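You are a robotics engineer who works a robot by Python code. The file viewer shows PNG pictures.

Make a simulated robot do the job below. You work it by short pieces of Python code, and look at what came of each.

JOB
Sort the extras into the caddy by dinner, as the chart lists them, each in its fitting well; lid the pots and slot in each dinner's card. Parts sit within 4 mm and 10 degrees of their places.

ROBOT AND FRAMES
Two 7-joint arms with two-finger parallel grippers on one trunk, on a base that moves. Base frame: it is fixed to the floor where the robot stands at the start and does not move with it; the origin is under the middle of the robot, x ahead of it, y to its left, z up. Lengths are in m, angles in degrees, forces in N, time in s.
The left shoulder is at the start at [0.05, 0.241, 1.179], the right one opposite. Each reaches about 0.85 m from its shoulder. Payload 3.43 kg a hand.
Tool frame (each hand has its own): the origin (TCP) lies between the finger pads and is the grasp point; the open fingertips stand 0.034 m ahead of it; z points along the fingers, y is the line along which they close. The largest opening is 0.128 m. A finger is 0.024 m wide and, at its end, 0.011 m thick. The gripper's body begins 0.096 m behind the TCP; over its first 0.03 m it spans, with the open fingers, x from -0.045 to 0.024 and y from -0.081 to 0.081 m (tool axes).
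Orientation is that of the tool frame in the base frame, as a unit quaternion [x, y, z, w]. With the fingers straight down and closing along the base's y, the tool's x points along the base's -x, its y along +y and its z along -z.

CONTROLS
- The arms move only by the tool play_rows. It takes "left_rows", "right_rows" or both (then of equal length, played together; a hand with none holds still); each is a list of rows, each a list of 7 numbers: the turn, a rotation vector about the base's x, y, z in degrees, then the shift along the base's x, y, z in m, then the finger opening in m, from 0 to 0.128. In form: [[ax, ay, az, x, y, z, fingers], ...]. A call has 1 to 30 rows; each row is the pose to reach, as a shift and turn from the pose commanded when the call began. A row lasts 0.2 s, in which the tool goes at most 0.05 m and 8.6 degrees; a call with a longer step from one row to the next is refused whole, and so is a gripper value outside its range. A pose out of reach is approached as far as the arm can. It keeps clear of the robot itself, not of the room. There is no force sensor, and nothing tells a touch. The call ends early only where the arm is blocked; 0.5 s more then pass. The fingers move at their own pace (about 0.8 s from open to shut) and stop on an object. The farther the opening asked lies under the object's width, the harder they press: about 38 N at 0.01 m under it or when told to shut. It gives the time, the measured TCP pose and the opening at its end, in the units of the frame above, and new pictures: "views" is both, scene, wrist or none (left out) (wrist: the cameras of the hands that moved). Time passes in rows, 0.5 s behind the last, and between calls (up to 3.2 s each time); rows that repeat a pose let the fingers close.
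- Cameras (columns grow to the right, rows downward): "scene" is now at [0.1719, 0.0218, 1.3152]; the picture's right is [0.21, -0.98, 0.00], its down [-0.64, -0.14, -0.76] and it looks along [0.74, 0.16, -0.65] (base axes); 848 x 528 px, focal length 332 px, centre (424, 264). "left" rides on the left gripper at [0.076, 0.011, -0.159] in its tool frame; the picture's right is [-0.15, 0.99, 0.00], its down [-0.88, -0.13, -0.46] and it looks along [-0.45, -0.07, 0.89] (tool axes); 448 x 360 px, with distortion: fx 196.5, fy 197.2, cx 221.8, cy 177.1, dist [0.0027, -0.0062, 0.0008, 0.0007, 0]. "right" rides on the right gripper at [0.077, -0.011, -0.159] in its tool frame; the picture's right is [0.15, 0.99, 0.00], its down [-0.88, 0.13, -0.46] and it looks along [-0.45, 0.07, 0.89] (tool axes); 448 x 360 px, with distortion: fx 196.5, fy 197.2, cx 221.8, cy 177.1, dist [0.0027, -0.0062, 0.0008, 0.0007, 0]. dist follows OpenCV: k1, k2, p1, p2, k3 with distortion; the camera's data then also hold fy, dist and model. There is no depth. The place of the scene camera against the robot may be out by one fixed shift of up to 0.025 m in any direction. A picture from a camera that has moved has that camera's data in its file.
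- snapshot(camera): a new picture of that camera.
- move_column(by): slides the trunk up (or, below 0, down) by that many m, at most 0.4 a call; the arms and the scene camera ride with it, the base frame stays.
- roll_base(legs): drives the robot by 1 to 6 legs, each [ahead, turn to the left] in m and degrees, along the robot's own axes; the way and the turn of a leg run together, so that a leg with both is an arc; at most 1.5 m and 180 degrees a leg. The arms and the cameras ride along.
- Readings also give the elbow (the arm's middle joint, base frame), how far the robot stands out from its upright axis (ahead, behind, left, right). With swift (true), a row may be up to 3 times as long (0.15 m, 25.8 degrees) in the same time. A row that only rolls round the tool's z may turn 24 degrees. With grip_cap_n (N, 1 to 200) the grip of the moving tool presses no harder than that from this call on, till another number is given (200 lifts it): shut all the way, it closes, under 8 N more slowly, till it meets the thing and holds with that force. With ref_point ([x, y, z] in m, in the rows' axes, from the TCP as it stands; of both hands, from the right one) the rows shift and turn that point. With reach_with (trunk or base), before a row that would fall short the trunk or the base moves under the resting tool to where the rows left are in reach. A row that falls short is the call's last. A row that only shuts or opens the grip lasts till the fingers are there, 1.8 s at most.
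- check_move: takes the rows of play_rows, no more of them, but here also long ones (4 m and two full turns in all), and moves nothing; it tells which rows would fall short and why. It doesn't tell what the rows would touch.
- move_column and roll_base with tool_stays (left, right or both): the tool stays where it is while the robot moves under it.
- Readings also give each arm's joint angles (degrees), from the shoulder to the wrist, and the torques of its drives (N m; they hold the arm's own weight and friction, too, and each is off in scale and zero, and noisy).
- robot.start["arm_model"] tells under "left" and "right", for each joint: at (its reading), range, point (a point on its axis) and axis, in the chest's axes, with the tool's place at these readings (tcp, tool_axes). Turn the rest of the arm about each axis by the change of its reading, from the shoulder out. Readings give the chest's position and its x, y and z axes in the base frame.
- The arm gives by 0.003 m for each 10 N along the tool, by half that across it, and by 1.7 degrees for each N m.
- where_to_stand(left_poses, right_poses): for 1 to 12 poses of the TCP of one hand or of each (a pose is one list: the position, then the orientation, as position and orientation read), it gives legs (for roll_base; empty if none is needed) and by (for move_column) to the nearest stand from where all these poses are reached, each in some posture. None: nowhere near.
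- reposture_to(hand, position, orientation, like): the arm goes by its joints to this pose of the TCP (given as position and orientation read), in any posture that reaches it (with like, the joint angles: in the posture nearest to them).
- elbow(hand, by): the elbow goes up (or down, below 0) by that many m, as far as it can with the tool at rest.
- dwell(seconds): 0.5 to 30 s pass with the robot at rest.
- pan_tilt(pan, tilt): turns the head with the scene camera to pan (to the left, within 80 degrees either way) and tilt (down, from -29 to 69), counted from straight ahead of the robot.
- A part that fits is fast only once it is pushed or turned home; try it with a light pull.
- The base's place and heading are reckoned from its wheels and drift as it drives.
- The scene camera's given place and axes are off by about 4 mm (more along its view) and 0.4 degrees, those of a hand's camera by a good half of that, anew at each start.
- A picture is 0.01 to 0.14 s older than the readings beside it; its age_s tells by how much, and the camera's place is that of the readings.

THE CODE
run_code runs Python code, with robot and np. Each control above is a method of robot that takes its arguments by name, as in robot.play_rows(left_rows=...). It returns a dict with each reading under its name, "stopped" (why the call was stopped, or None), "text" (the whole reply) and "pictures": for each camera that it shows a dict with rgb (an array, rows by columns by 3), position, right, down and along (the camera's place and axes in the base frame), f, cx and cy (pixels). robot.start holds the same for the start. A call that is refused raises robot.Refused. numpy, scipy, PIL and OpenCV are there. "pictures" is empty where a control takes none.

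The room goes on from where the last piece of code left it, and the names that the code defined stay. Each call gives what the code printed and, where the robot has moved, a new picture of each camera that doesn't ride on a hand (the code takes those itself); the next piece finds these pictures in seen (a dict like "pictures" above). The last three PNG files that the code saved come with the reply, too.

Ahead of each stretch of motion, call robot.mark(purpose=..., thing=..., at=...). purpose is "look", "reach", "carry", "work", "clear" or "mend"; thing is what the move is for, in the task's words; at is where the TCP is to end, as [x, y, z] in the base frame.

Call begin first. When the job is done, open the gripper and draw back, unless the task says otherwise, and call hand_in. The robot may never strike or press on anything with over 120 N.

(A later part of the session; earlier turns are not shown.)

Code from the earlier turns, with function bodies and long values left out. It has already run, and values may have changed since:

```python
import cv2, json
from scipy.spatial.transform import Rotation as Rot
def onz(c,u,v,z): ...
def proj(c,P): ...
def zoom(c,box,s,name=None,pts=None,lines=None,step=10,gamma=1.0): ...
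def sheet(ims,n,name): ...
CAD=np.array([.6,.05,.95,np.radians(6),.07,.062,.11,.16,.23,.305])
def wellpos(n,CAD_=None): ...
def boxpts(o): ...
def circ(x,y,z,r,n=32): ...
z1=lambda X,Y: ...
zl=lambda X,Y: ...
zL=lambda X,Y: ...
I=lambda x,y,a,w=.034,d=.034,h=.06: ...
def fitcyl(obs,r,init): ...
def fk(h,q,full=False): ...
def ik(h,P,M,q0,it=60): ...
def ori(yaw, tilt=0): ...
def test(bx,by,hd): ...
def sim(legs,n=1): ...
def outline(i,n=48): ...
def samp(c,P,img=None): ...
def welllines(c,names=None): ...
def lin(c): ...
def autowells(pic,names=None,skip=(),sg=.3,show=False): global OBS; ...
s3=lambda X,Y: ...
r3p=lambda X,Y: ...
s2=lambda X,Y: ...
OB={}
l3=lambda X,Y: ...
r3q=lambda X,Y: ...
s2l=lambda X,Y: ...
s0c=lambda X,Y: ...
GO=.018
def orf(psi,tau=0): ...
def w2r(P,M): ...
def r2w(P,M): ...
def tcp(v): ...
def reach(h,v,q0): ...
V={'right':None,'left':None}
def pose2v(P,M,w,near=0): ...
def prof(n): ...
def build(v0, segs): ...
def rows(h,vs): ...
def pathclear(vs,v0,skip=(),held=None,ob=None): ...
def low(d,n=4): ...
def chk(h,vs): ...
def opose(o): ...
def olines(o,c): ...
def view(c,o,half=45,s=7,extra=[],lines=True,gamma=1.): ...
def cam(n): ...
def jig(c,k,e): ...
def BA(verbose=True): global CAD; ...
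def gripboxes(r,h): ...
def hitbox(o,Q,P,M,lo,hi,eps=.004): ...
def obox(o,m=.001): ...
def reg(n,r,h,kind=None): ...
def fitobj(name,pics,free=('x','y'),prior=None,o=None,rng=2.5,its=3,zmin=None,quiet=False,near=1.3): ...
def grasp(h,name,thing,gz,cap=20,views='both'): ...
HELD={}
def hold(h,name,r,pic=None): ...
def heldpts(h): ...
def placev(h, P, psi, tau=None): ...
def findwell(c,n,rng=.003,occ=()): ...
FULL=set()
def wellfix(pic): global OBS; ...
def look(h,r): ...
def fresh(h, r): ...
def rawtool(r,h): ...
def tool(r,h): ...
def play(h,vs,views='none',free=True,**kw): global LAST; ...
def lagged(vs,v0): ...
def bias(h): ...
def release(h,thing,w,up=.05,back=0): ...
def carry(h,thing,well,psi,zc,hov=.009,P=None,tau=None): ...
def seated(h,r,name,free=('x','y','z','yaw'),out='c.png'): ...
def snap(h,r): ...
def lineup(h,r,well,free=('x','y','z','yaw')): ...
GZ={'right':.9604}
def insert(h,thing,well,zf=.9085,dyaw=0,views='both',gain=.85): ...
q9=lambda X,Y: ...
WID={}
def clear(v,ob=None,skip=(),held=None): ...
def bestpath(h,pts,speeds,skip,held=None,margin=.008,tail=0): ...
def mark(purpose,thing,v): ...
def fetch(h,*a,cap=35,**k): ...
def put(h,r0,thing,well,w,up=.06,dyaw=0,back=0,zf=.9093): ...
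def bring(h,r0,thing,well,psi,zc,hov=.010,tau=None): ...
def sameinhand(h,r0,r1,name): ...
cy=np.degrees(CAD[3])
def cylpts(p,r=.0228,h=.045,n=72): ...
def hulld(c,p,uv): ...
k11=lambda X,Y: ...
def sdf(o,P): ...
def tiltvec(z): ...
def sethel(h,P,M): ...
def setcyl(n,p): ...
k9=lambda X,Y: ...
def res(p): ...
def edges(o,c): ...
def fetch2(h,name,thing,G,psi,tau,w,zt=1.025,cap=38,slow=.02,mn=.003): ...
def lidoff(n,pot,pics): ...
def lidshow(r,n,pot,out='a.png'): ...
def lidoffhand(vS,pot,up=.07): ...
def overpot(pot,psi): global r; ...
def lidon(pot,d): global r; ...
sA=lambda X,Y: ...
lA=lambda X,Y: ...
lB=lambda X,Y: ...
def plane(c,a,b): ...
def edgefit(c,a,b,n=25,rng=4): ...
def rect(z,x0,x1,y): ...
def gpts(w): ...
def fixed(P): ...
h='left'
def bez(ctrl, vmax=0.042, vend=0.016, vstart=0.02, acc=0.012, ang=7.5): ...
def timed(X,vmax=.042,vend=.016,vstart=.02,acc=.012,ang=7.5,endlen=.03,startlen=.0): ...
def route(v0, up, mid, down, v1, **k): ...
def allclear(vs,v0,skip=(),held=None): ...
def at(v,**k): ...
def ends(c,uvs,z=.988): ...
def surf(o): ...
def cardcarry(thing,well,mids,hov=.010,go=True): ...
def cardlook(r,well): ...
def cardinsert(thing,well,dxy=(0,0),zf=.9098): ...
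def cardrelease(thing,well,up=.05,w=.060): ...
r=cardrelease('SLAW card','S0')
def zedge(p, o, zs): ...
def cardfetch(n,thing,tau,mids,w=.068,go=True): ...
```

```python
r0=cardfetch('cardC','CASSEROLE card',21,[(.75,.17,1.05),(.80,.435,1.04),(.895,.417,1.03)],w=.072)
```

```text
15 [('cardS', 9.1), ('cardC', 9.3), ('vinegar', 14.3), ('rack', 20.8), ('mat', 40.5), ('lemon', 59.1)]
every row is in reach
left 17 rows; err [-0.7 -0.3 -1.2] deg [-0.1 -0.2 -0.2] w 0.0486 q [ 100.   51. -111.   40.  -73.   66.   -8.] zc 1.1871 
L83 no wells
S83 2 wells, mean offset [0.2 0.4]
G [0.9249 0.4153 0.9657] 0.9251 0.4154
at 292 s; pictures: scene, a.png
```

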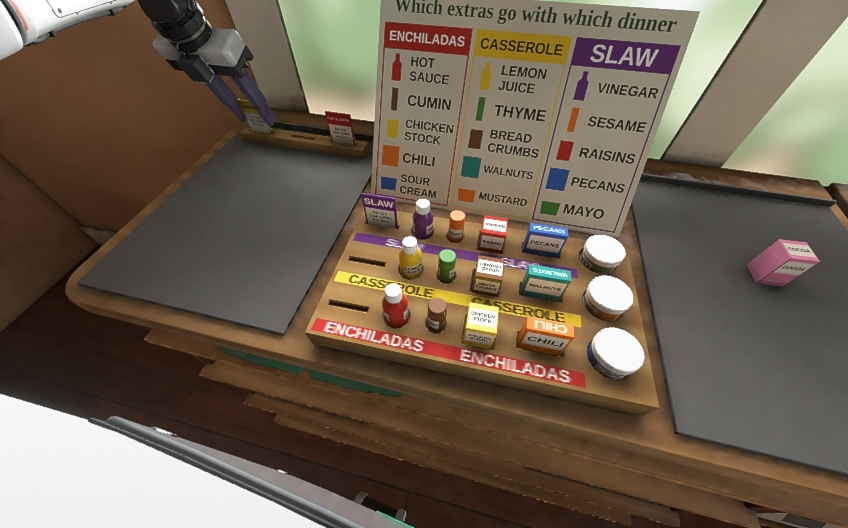

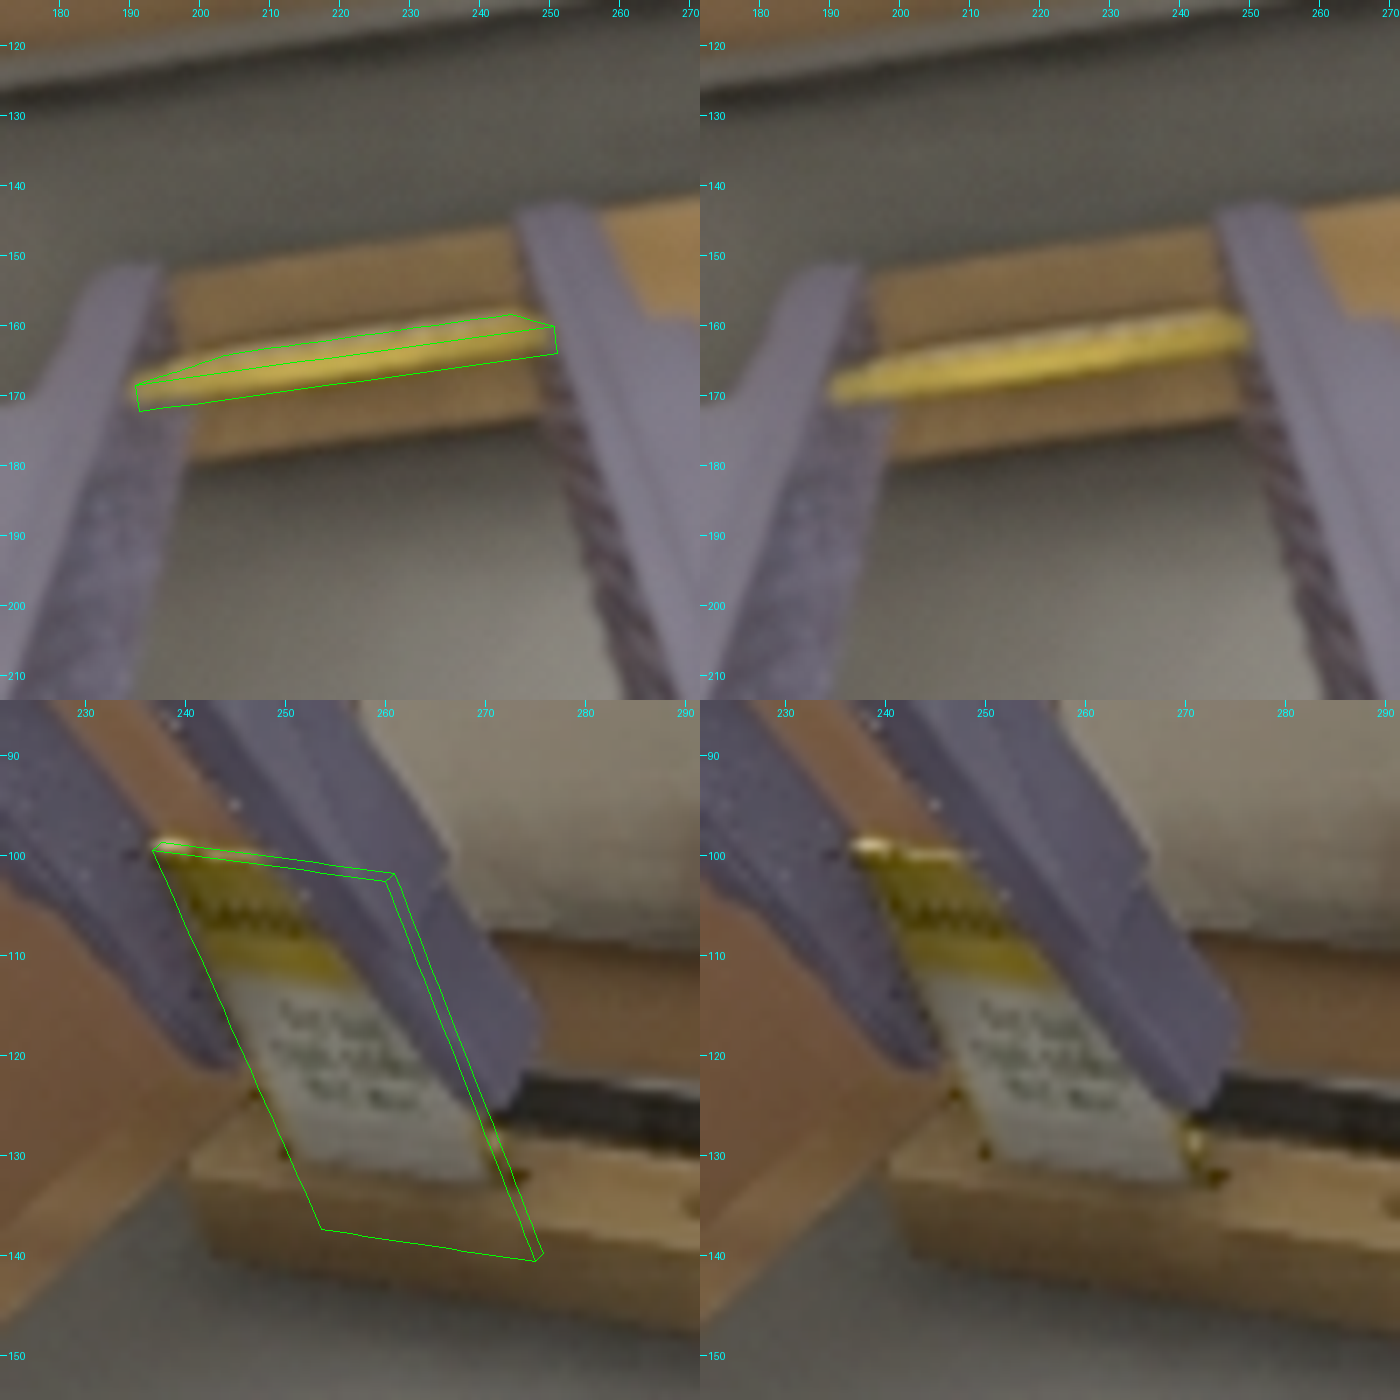

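```python
OB['cardC'].update(x=.9254,y=.4155);hold(h,'cardC',r0)
r=cardcarry('CASSEROLE card','C0',[(.77,.36),(.68,.19)])
assert abs(r['left_width']-r0['left_width'])<.003
a,b=cardlook(r,'C0')
```

```text
side shift in rack mm [0. 0.]
19 [('mat', 4.0), ('caddy', 10.0), ('lemon', 11.9), ('cardS', 34.5), ('vinegar', 47.5), ('hot', 53.1)]
every row is in reach
left 19 rows; err [ 0.8  1.4 -0. ] deg [-0.3  0.1  0. ] w 0.0486 q [ 123.   54. -114.  136.  -96.   78.   88.] zc 1.1899 
L84 no wells
S84 1 wells, mean offset [0.1 0.2]
foot - well mm [ 0.1  0.1 10. ] yaw 0.2 tilt [-0.2  0.3]
at 296 s; pictures: scene, a.png
```

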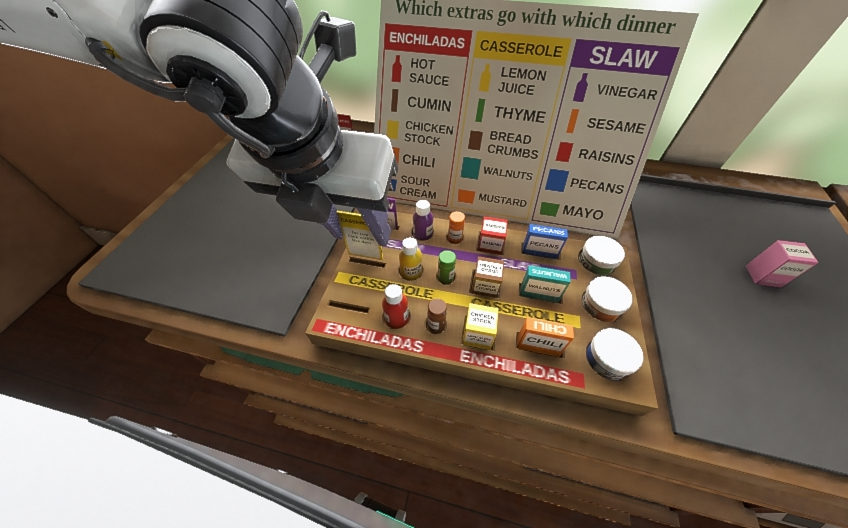

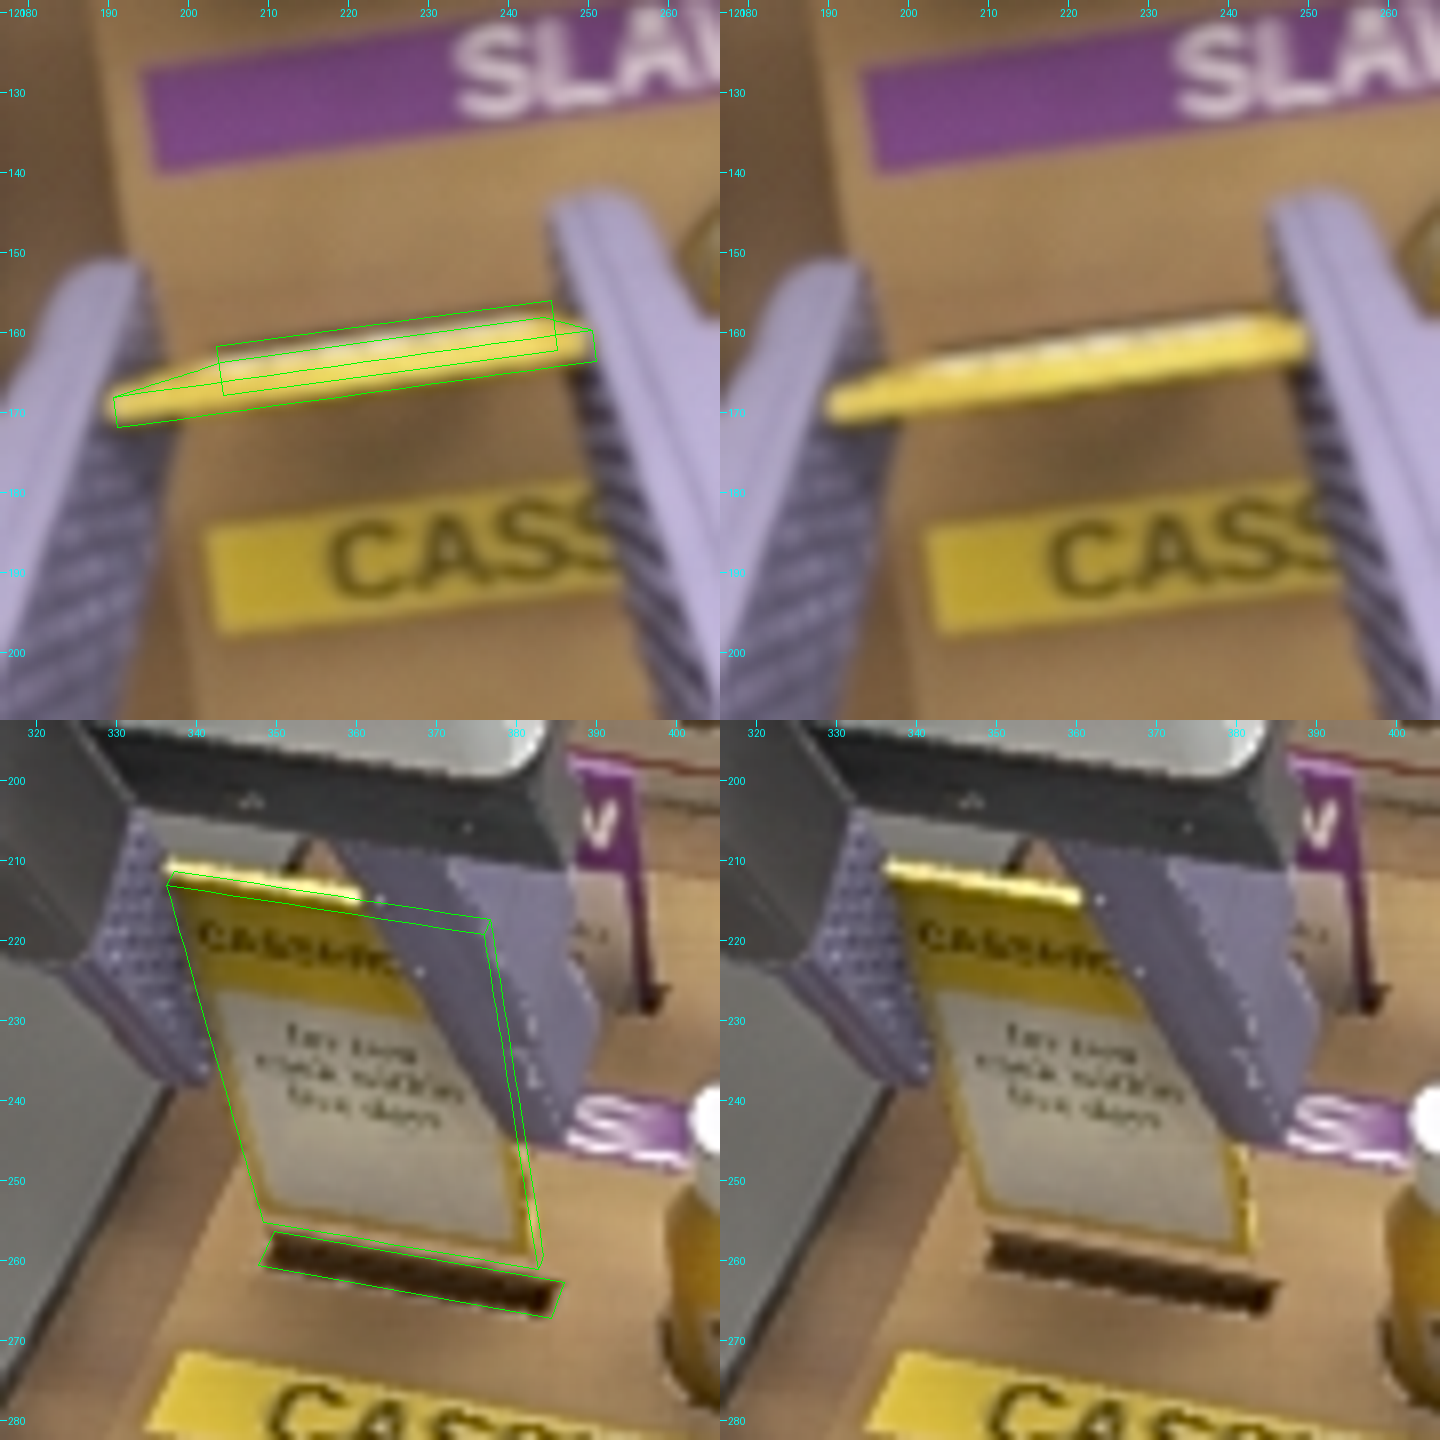

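```python
r=cardinsert('CASSEROLE card','C0',dxy=(-.0002,-.0004),zf=.9105);a,b=cardlook(r,'C0')
```

```text
left 7 rows; err [ 0.9 -0.1  1.3] deg [-0.3  0.1  0. ] w 0.0486 q [ 120.   53. -118.  137. -102.   75.   91.] zc 1.1884 
L85 no wells
S85 1 wells, mean offset [0.2 0. ]
foot - well mm [ -0.   -0.8 -21.3] yaw 0.2 tilt [-0.3  0.3]
at 298 s; pictures: scene, a.png
```

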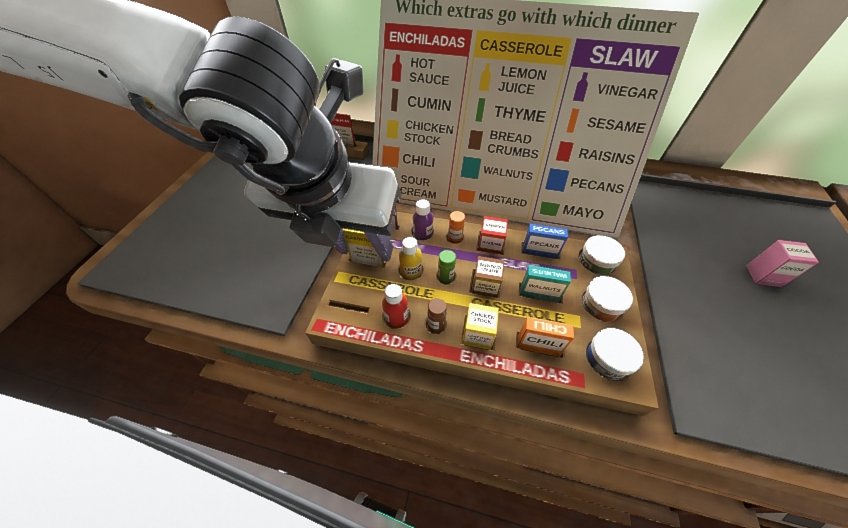

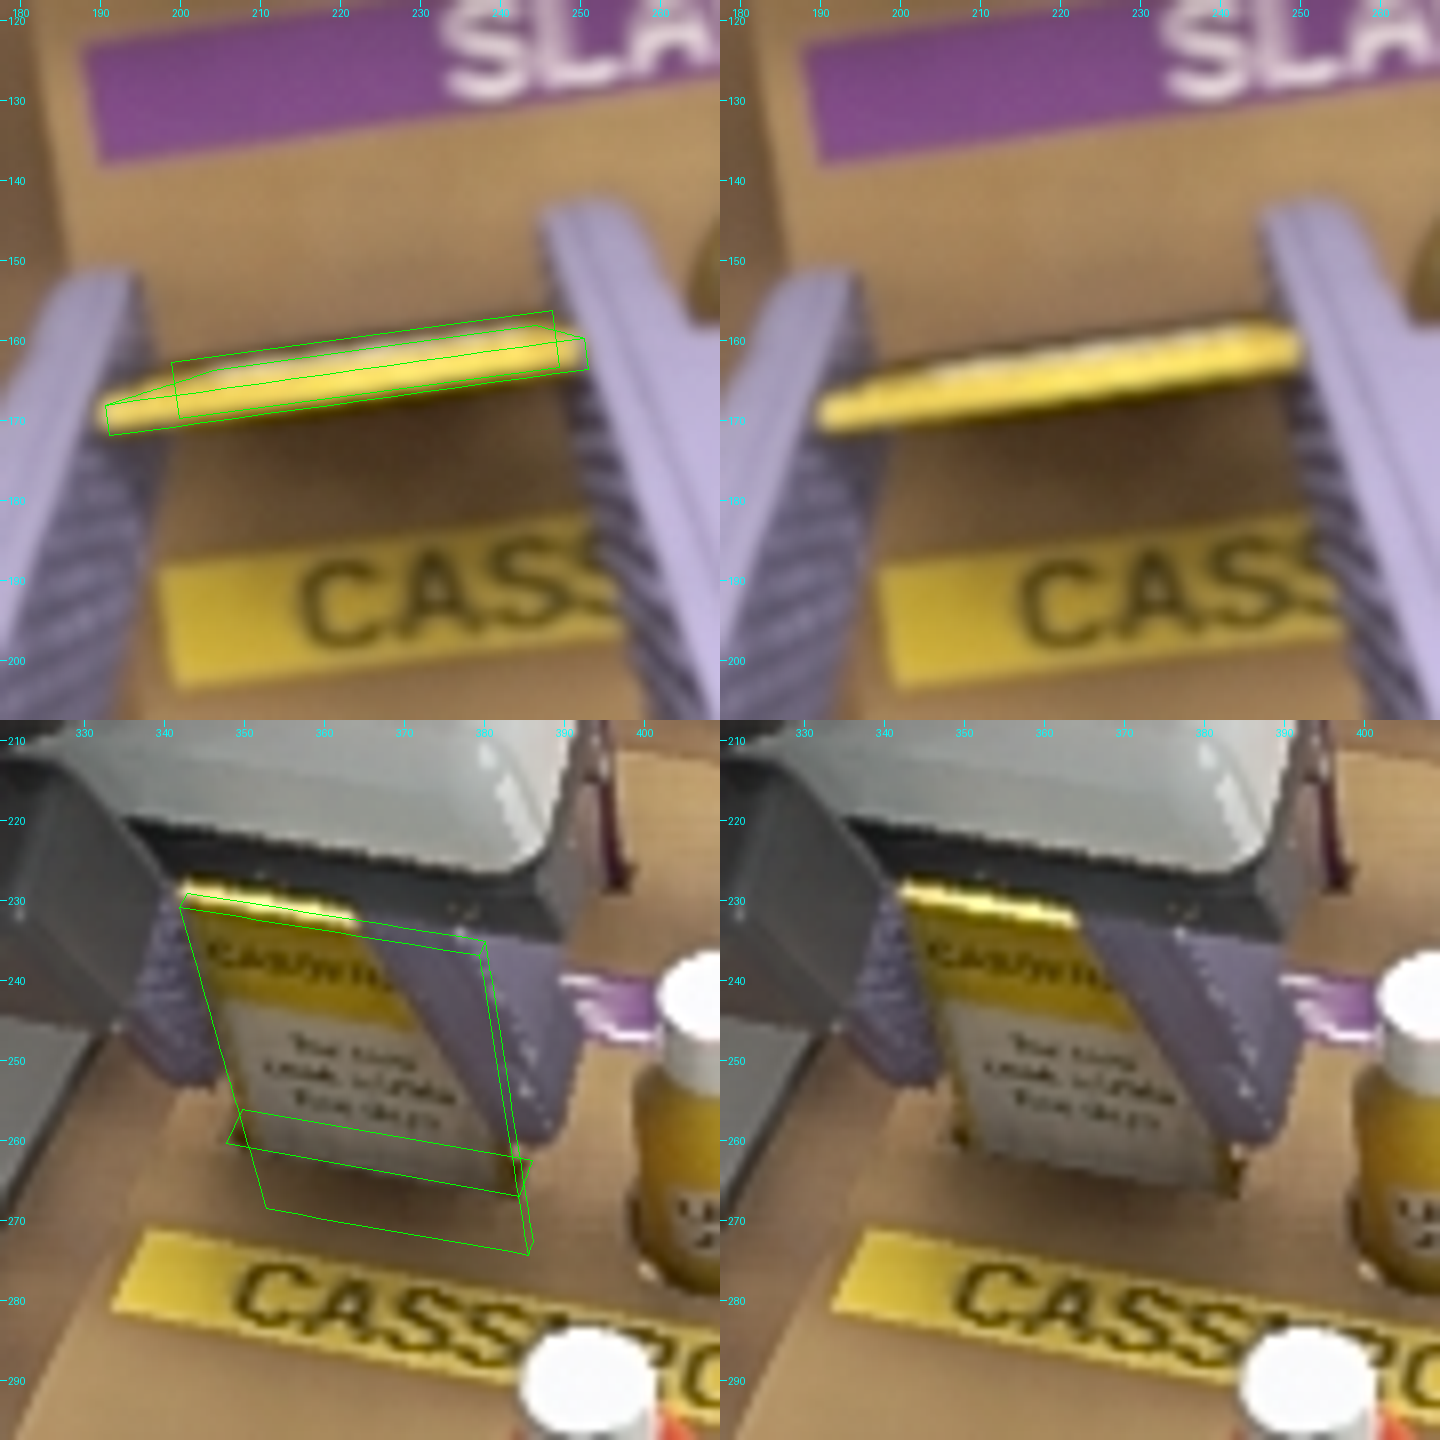

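```python
r=cardrelease('CASSEROLE card','C0')
o=OB['cardE'];w=wellpos('E0')
for tau in(5,7,9):
    pts=[[.80,.22,1.03,3.8,tau,.06],[o['x'],o['y'],.966,3.8,tau,.06],[o['x'],o['y'],1.02,3.8,tau,.06],[.75,.2,1.02,4,tau,.06],[.61,.14,1.015,cy,tau,.06],[w[0],w[1],1.0,cy,tau,.06],[w[0],w[1],.968,cy,tau,.06],[w[0],w[1],1.03,cy,tau,.06]]
    print(tau,chk(h,np.array(pts)),[ (round(reach(h,np.array(p),np.array(r['left_joint angles']))[2],3)) for p in pts],low(clear(np.array(pts[1]),None,['cardE']),4))
```

```text
clear [('cardC', 4.5), ('lemon', 7.1), ('caddy', 18.9), ('hot', 39.3)]
left 5 rows; err [ 0.3  0.5 -0.9] deg [-0.4  0.1  0.1] w 0.0598 q [ 125.   54. -112.  136.  -92.   79.   87.] zc 1.1884 
L86 1 wells, mean offset [0.8 0.6]
S86 1 wells, mean offset [ 0.2 -0.1]
5 every row is in reach [np.float64(0.473), np.float64(0.6), np.float64(0.606), np.float64(0.419), np.float64(0.275), np.float64(0.264), np.float64(0.257), np.float64(0.274)] [('chart', 15.7), ('rack', 23.0), ('wall', 33.2), ('mat', 42.7)]
7 every row is in reach [np.float64(0.465), np.float64(0.591), np.float64(0.597), np.float64(0.411), np.float64(0.267), np.float64(0.256), np.float64(0.249), np.float64(0.266)] [('chart', 15.8), ('rack', 22.7), ('wall', 39.7), ('mat', 42.4)]
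9 every row is in reach [np.float64(0.456), np.float64(0.582), np.float64(0.588), np.float64(0.402), np.float64(0.258), np.float64(0.248), np.float64(0.24), np.float64(0.258)] [('chart', 16.0), ('rack', 22.3), ('mat', 42.0), ('wall', 46.4)]
at 300 s; pictures: scene, a.png
```

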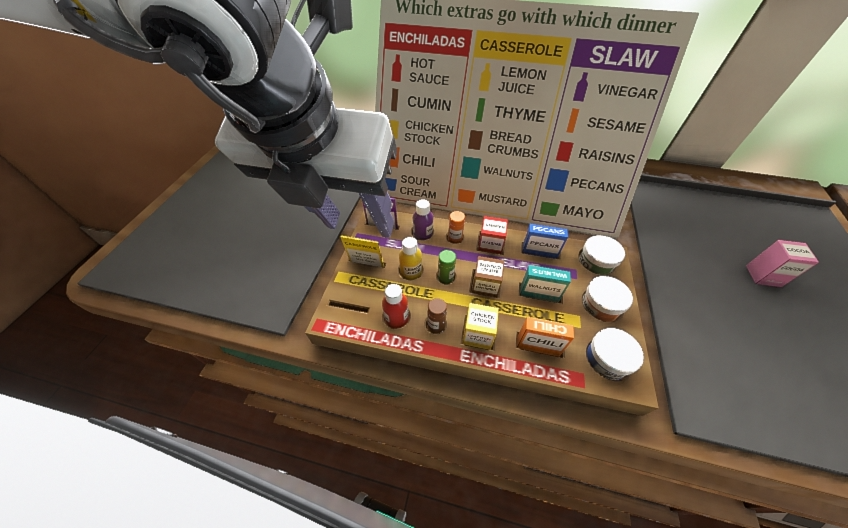

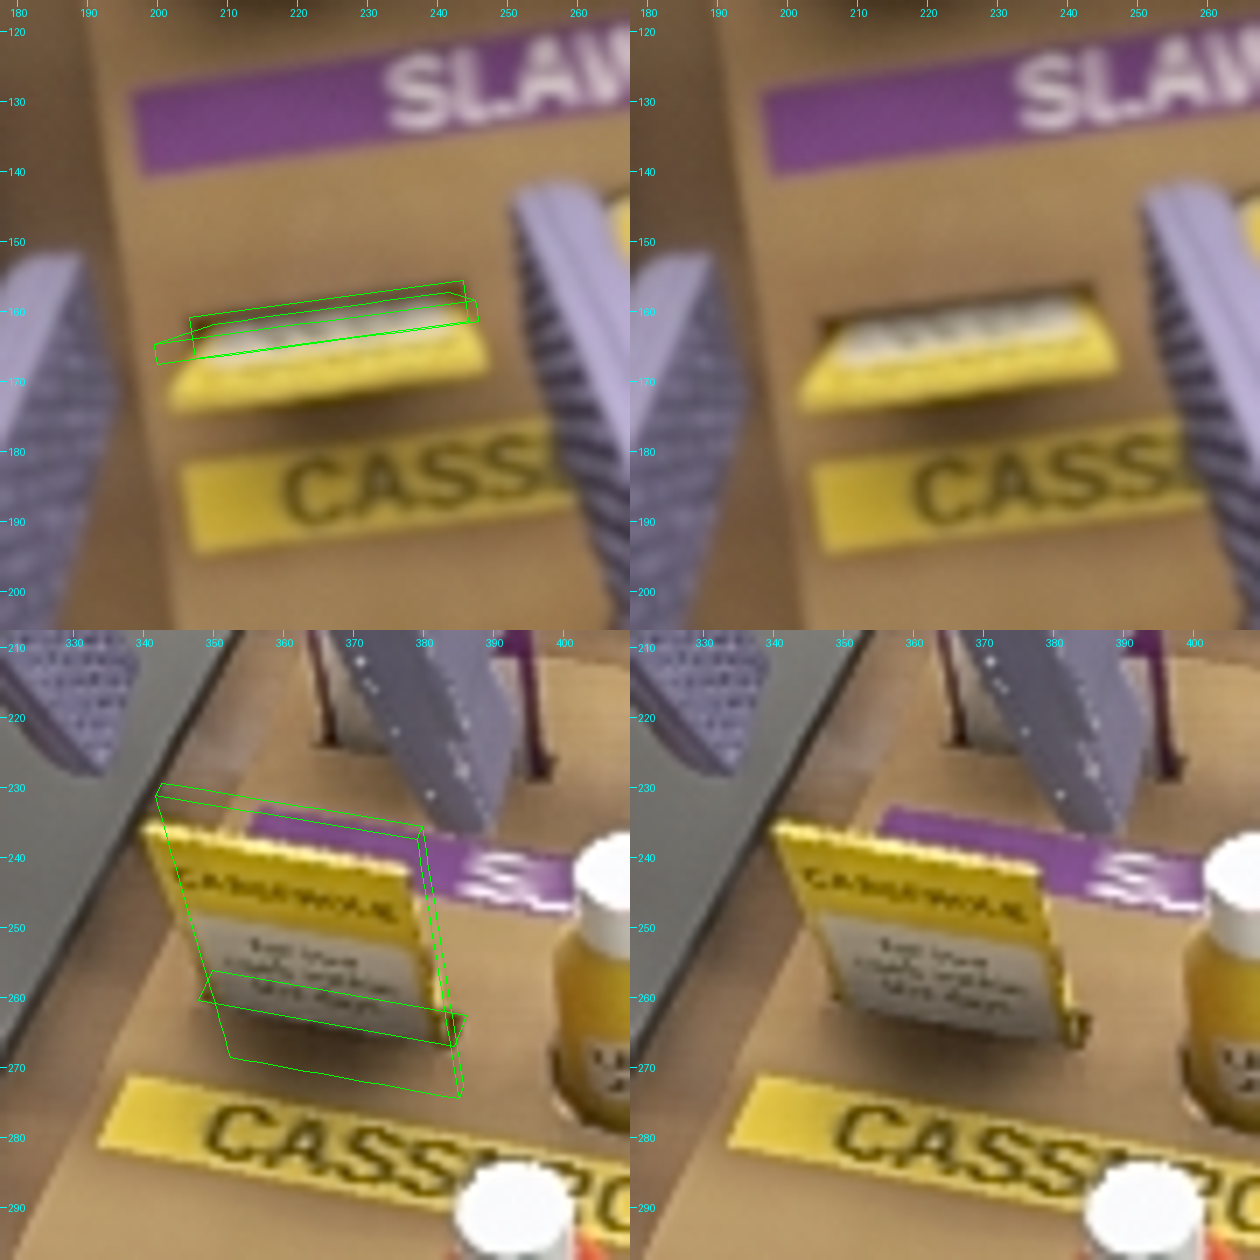

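```python
cL,cS=cam('L86'),cam('S86');w=wellpos('C0');ex=np.array([np.cos(np.radians(cy)),np.sin(np.radians(cy)),0]);ey=np.array([-ex[1],ex[0],0])
loc=lambda P,w:np.round([(P-w)@ex*1000,(P-w)@ey*1000,P[2]*1000],1)
def tri2(obs):
    A_=np.zeros((3,3));B_=np.zeros(3)
    for c,uv in obs:
        P=np.array(c['position']);d=onz(c,*uv,.9)-P;d/=np.linalg.norm(d);Q=np.eye(3)-np.outer(d,d);A_+=Q;B_+=Q@P
    return np.linalg.solve(A_,B_)
print('top left',loc(tri2([(cL,(201.8,172.8)),(cS,(339.8,235.6))]),w),'top right',loc(tri2([(cL,(247,167.2)),(cS,(378,241.6))]),w))
o=dict(OB['cardC']);o.update(x=w[0]+.0008,ry=-.10,z=.9115)
o=fitobj('cardC',['L86','S86'],('x','y','z','yaw','rx','ry'),o=o,zmin=CAD[2]+.002,prior={'x':.001,'y':.002,'z':.002,'yaw':.02,'rx':.01,'ry':.04},its=5)
P,M=opose(o);print('foot',loc(P,w),'centre',loc(P+M[:,2]*.04,w),'top',loc(P+M[:,2]*.08,w),'lean',np.degrees(np.arccos(M[2,2])))
oC=o
sheet([view(cam(p),o,32,11,extra=welllines(cam(p),['C0']) if l else [],lines=l,gamma=.8) for p in('L86','S86') for l in(True,False)],2,'a.png')
# the empty front slot seen from above
c=cL;u,vv=proj(c,wellpos('E0'))[0].astype(int);zoom(c,(u-35,vv-15,u+35,vv+15),18,'b.png',lines=welllines(c,['E0']),step=5)
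```

```text
top left [ -7.8  24.7 989.8] top right [ -8.  -25.5 990.7]
cardC n 148 med px 0.21 {'x': -2.6, 'y': -0.6, 'z': 1.4, 'yaw': 0.4, 'rx': 0.2, 'ry': 1.8}
foot [ -1.9  -0.4 912.9] centre [ -4.6  -0.3 952.8] top [ -7.4  -0.2 992.7] lean 3.9461967355441256
at 300 s; pictures: a.png, b.png
```

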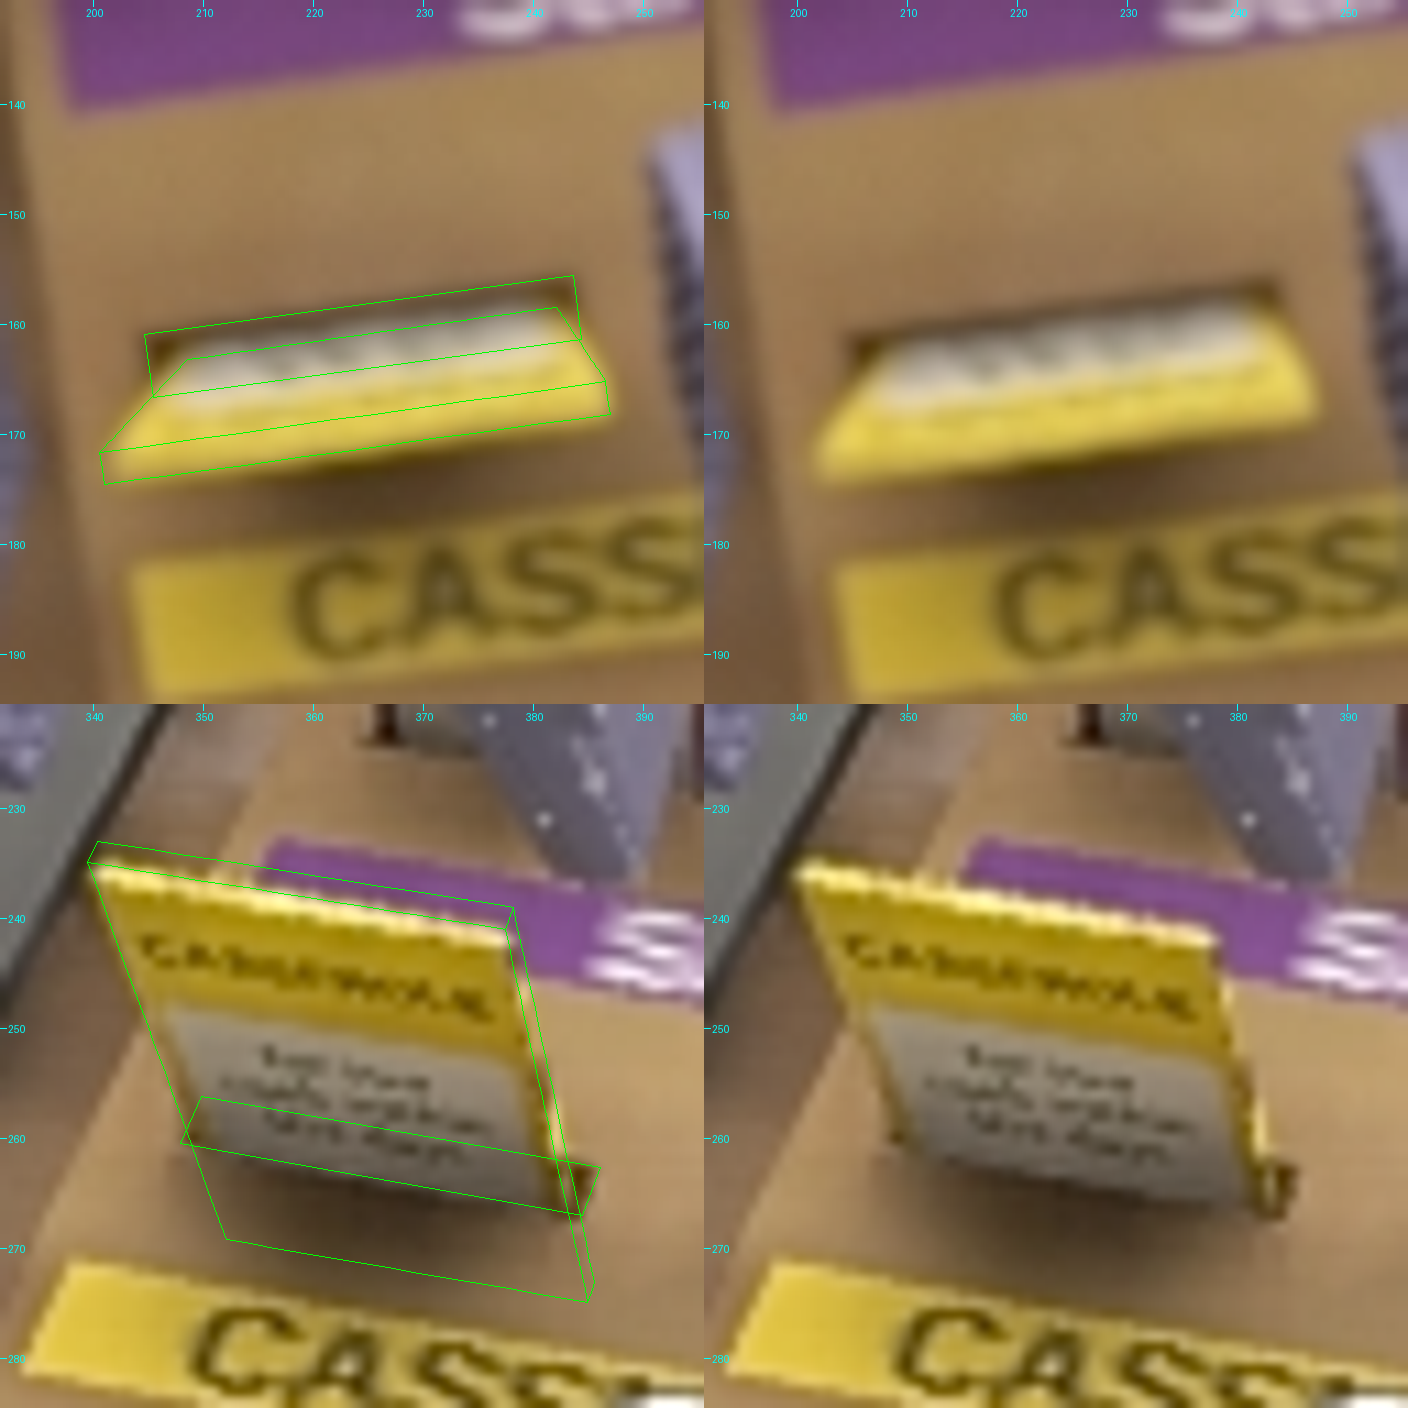

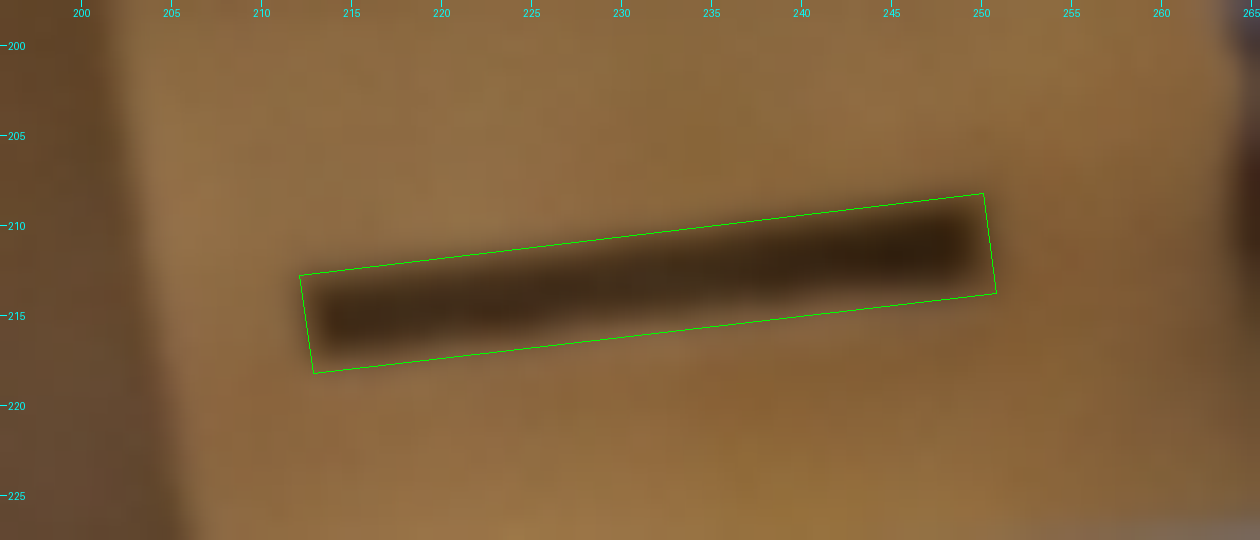

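```python
w=wellpos('C0');piv=np.array([w[0],w[1],.911])-.0012*ex
OB['cardC'].update(x=w[0]+.0003*ex[0]-.0003*ey[0],y=w[1]+.0003*ex[1]-.0003*ey[1],z=.911,rx=np.radians(5.9)*np.sin(np.radians(cy)),ry=-np.radians(5.9)*np.cos(np.radians(cy)))
g=np.array([w[0],w[1],.9695])-.0057*ex-.0003*ey
v=at(V[h],x=g[0],y=g[1],z=g[2]);v[:3]-=bias(h);v0=V[h].copy()
dn=build(v0,[(v,.018,0)]);cl=allclear(dn,v0);print(low(cl));assert min(cl.values())>.003
rot=[]
for f in prof(4):
    a_=np.radians(5.8)*f;G_=piv+Rot.from_rotvec(ey*a_).apply(g-piv)-bias(h);rot.append([*G_,v[3],v[4]-np.degrees(a_),0])
vs=np.vstack([dn,v,at(v,w=0),rot]);t=chk(h,vs);print(t,np.round(vs,4));assert 'every row' in t
mark('mend','CASSEROLE card',vs[-1]);r=play(h,vs,'both',grip_cap_n=14)
OB['cardC'].update(rx=0.,ry=0.,x=w[0],y=w[1]);hold(h,'cardC',r);a,b=cardlook(r,'C0')
```

```text
[('cardC', 4.9), ('lemon', 7.2), ('caddy', 17.1), ('hot', 34.1)]
every row is in reach [[ 0.672   0.0665  1.0146  5.3464 21.      0.06  ]
 [ 0.6708  0.0664  1.0026  5.3464 21.      0.06  ]
 [ 0.669   0.0664  0.9861  5.3464 21.      0.06  ]
 [ 0.6678  0.0663  0.9741  5.3464 21.      0.06  ]
 [ 0.6673  0.0663  0.9696  5.3464 21.      0.06  ]
 [ 0.6673  0.0663  0.9696  5.3464 21.      0.06  ]
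 [ 0.6673  0.0663  0.9696  5.3464 21.      0.    ]
 [ 0.6681  0.0664  0.9696  5.3464 20.2091  0.    ]
 [ 0.6702  0.0666  0.9697  5.3464 18.1     0.    ]
 [ 0.6724  0.0668  0.9697  5.3464 15.9909  0.    ]
 [ 0.6732  0.0669  0.9697  5.3464 15.2     0.    ]]
left 11 rows; err [-0.3  0.4 -0.3] deg [ 0.1 -0.   0.1] w 0.0493 q [ 119.   53. -116.  132.  -95.   75.   85.] zc 1.1903 
L87 no wells
S87 1 wells, mean offset [0.2 0.3]
foot - well mm [  0.    0.  -22.2] yaw 0.0 tilt [0. 0.]
at 303 s; pictures: scene, a.png
```

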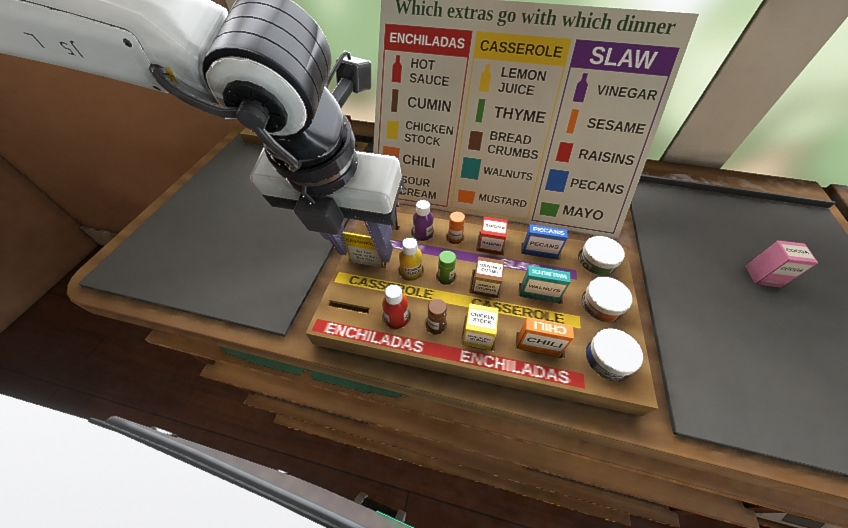

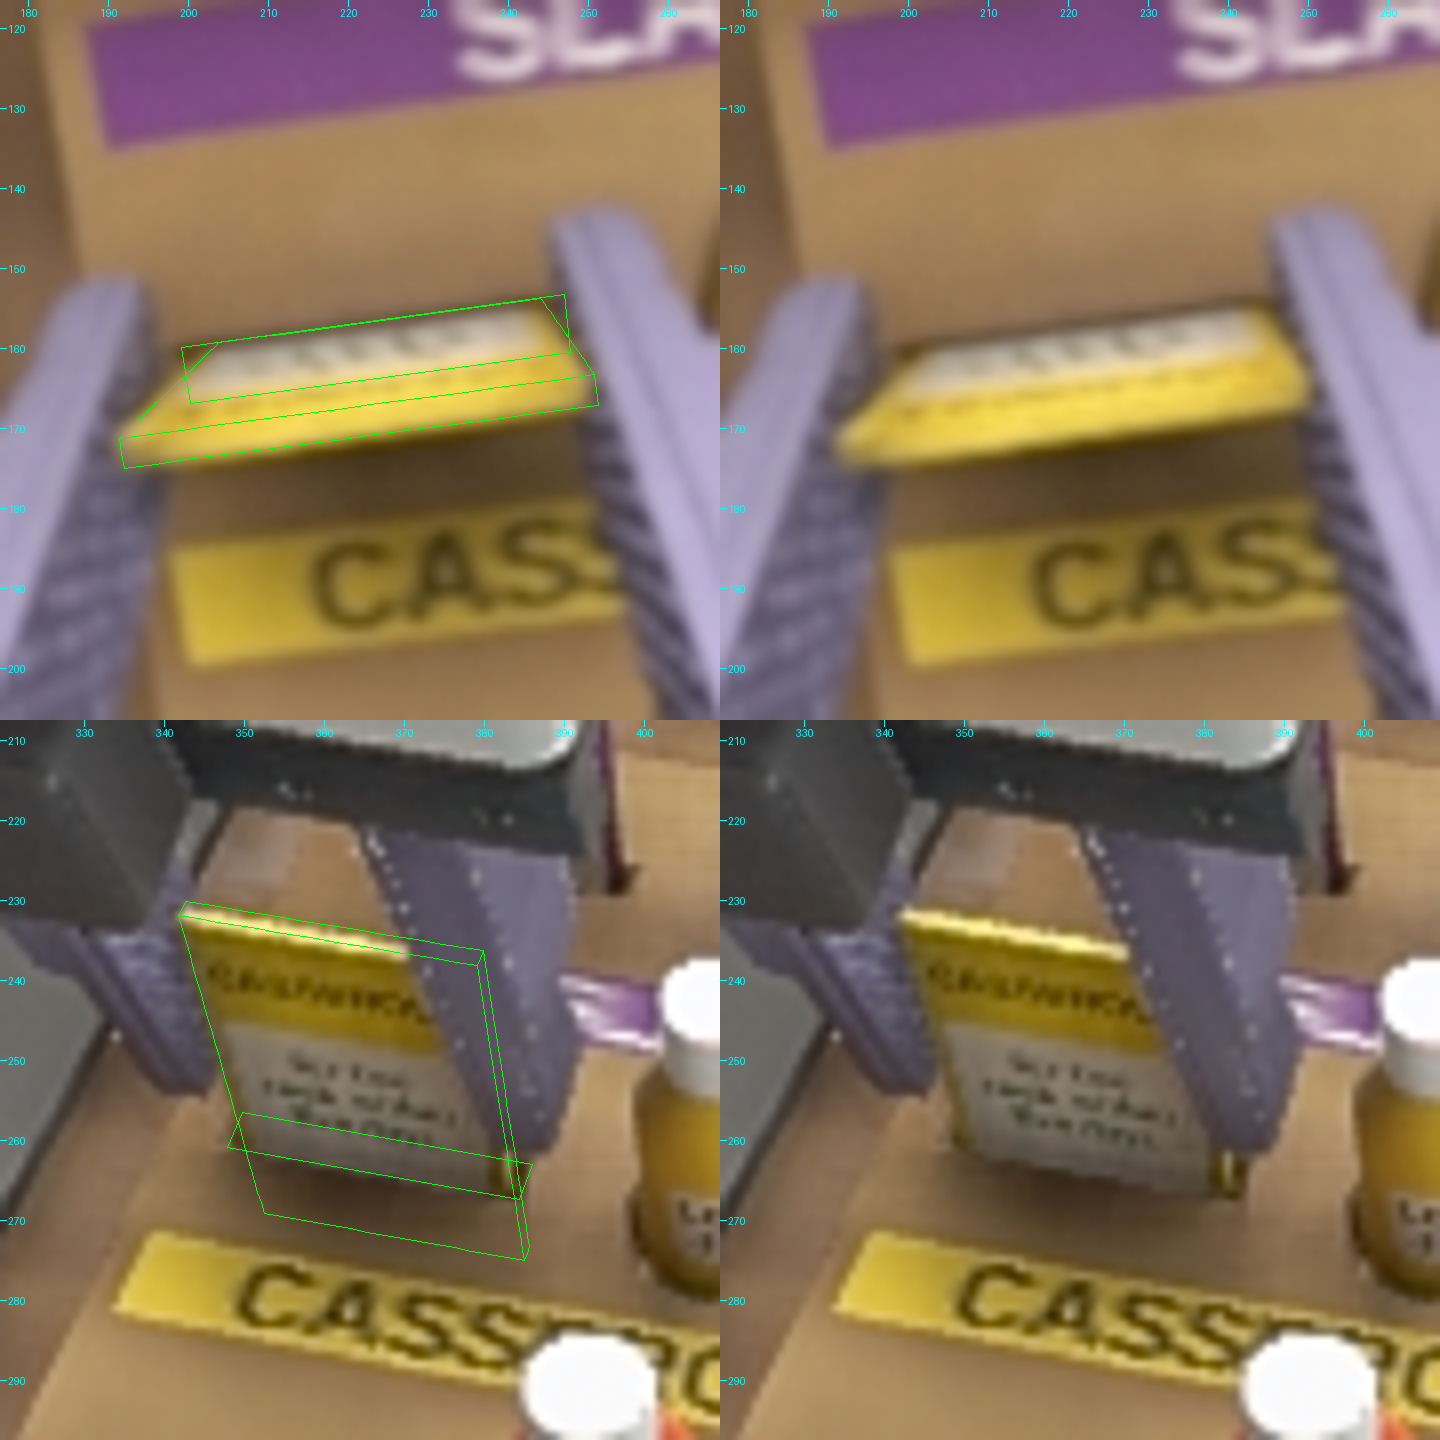

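```python
r=cardrelease('CASSEROLE card','C0')
```

```text
clear [('cardC', 4.8), ('lemon', 7.4), ('caddy', 20.2), ('hot', 43.6)]
left 5 rows; err [ 0.5  0.1 -0.6] deg [0.1 0.1 0.1] w 0.0603 q [ 125.   53. -112.  130.  -85.   80.   81.] zc 1.1875 
L88 1 wells, mean offset [0.2 0.6]
S88 1 wells, mean offset [0.1 0.3]
at 305 s; pictures: scene, a.png
```

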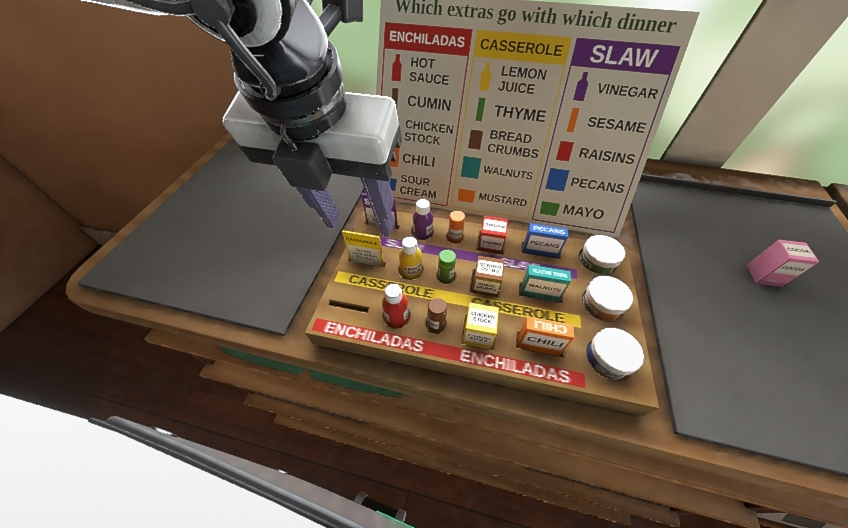

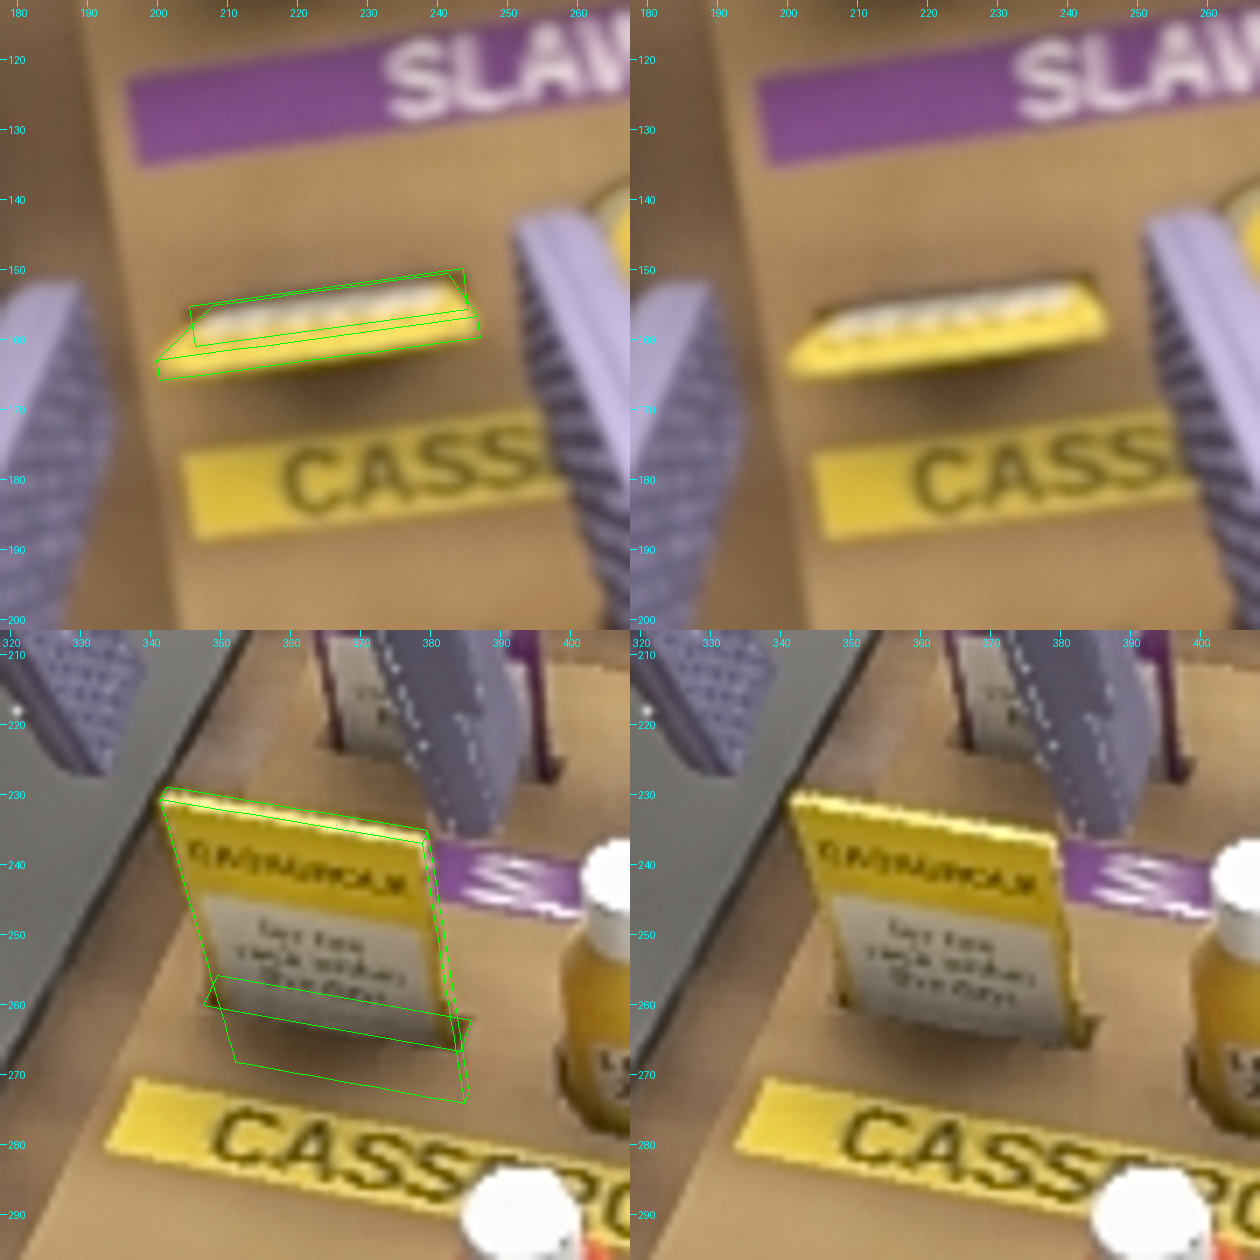

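```python
r0=cardfetch('cardE','ENCHILADAS card',7,[(.68,.15,1.05),(.76,.255,1.04),(.905,.237,1.03)],w=.070)
```

```text
13 [('cardE', 8.2), ('cardC', 12.1), ('chart', 16.0), ('lemon', 16.7), ('rack', 22.7), ('cardS', 35.1)]
every row is in reach
left 15 rows; err [-0.1 -0.8 -0.1] deg [-0.1  0.1  0.2] w 0.0493 q [ 100.   31. -112.   37.  -73.   80.   10.] zc 1.1872 
L89 no wells
S89 1 wells, mean offset [0.1 0.4]
G [0.9367 0.2352 0.966 ] 0.9368 0.2354
at 310 s; pictures: scene, a.png
```

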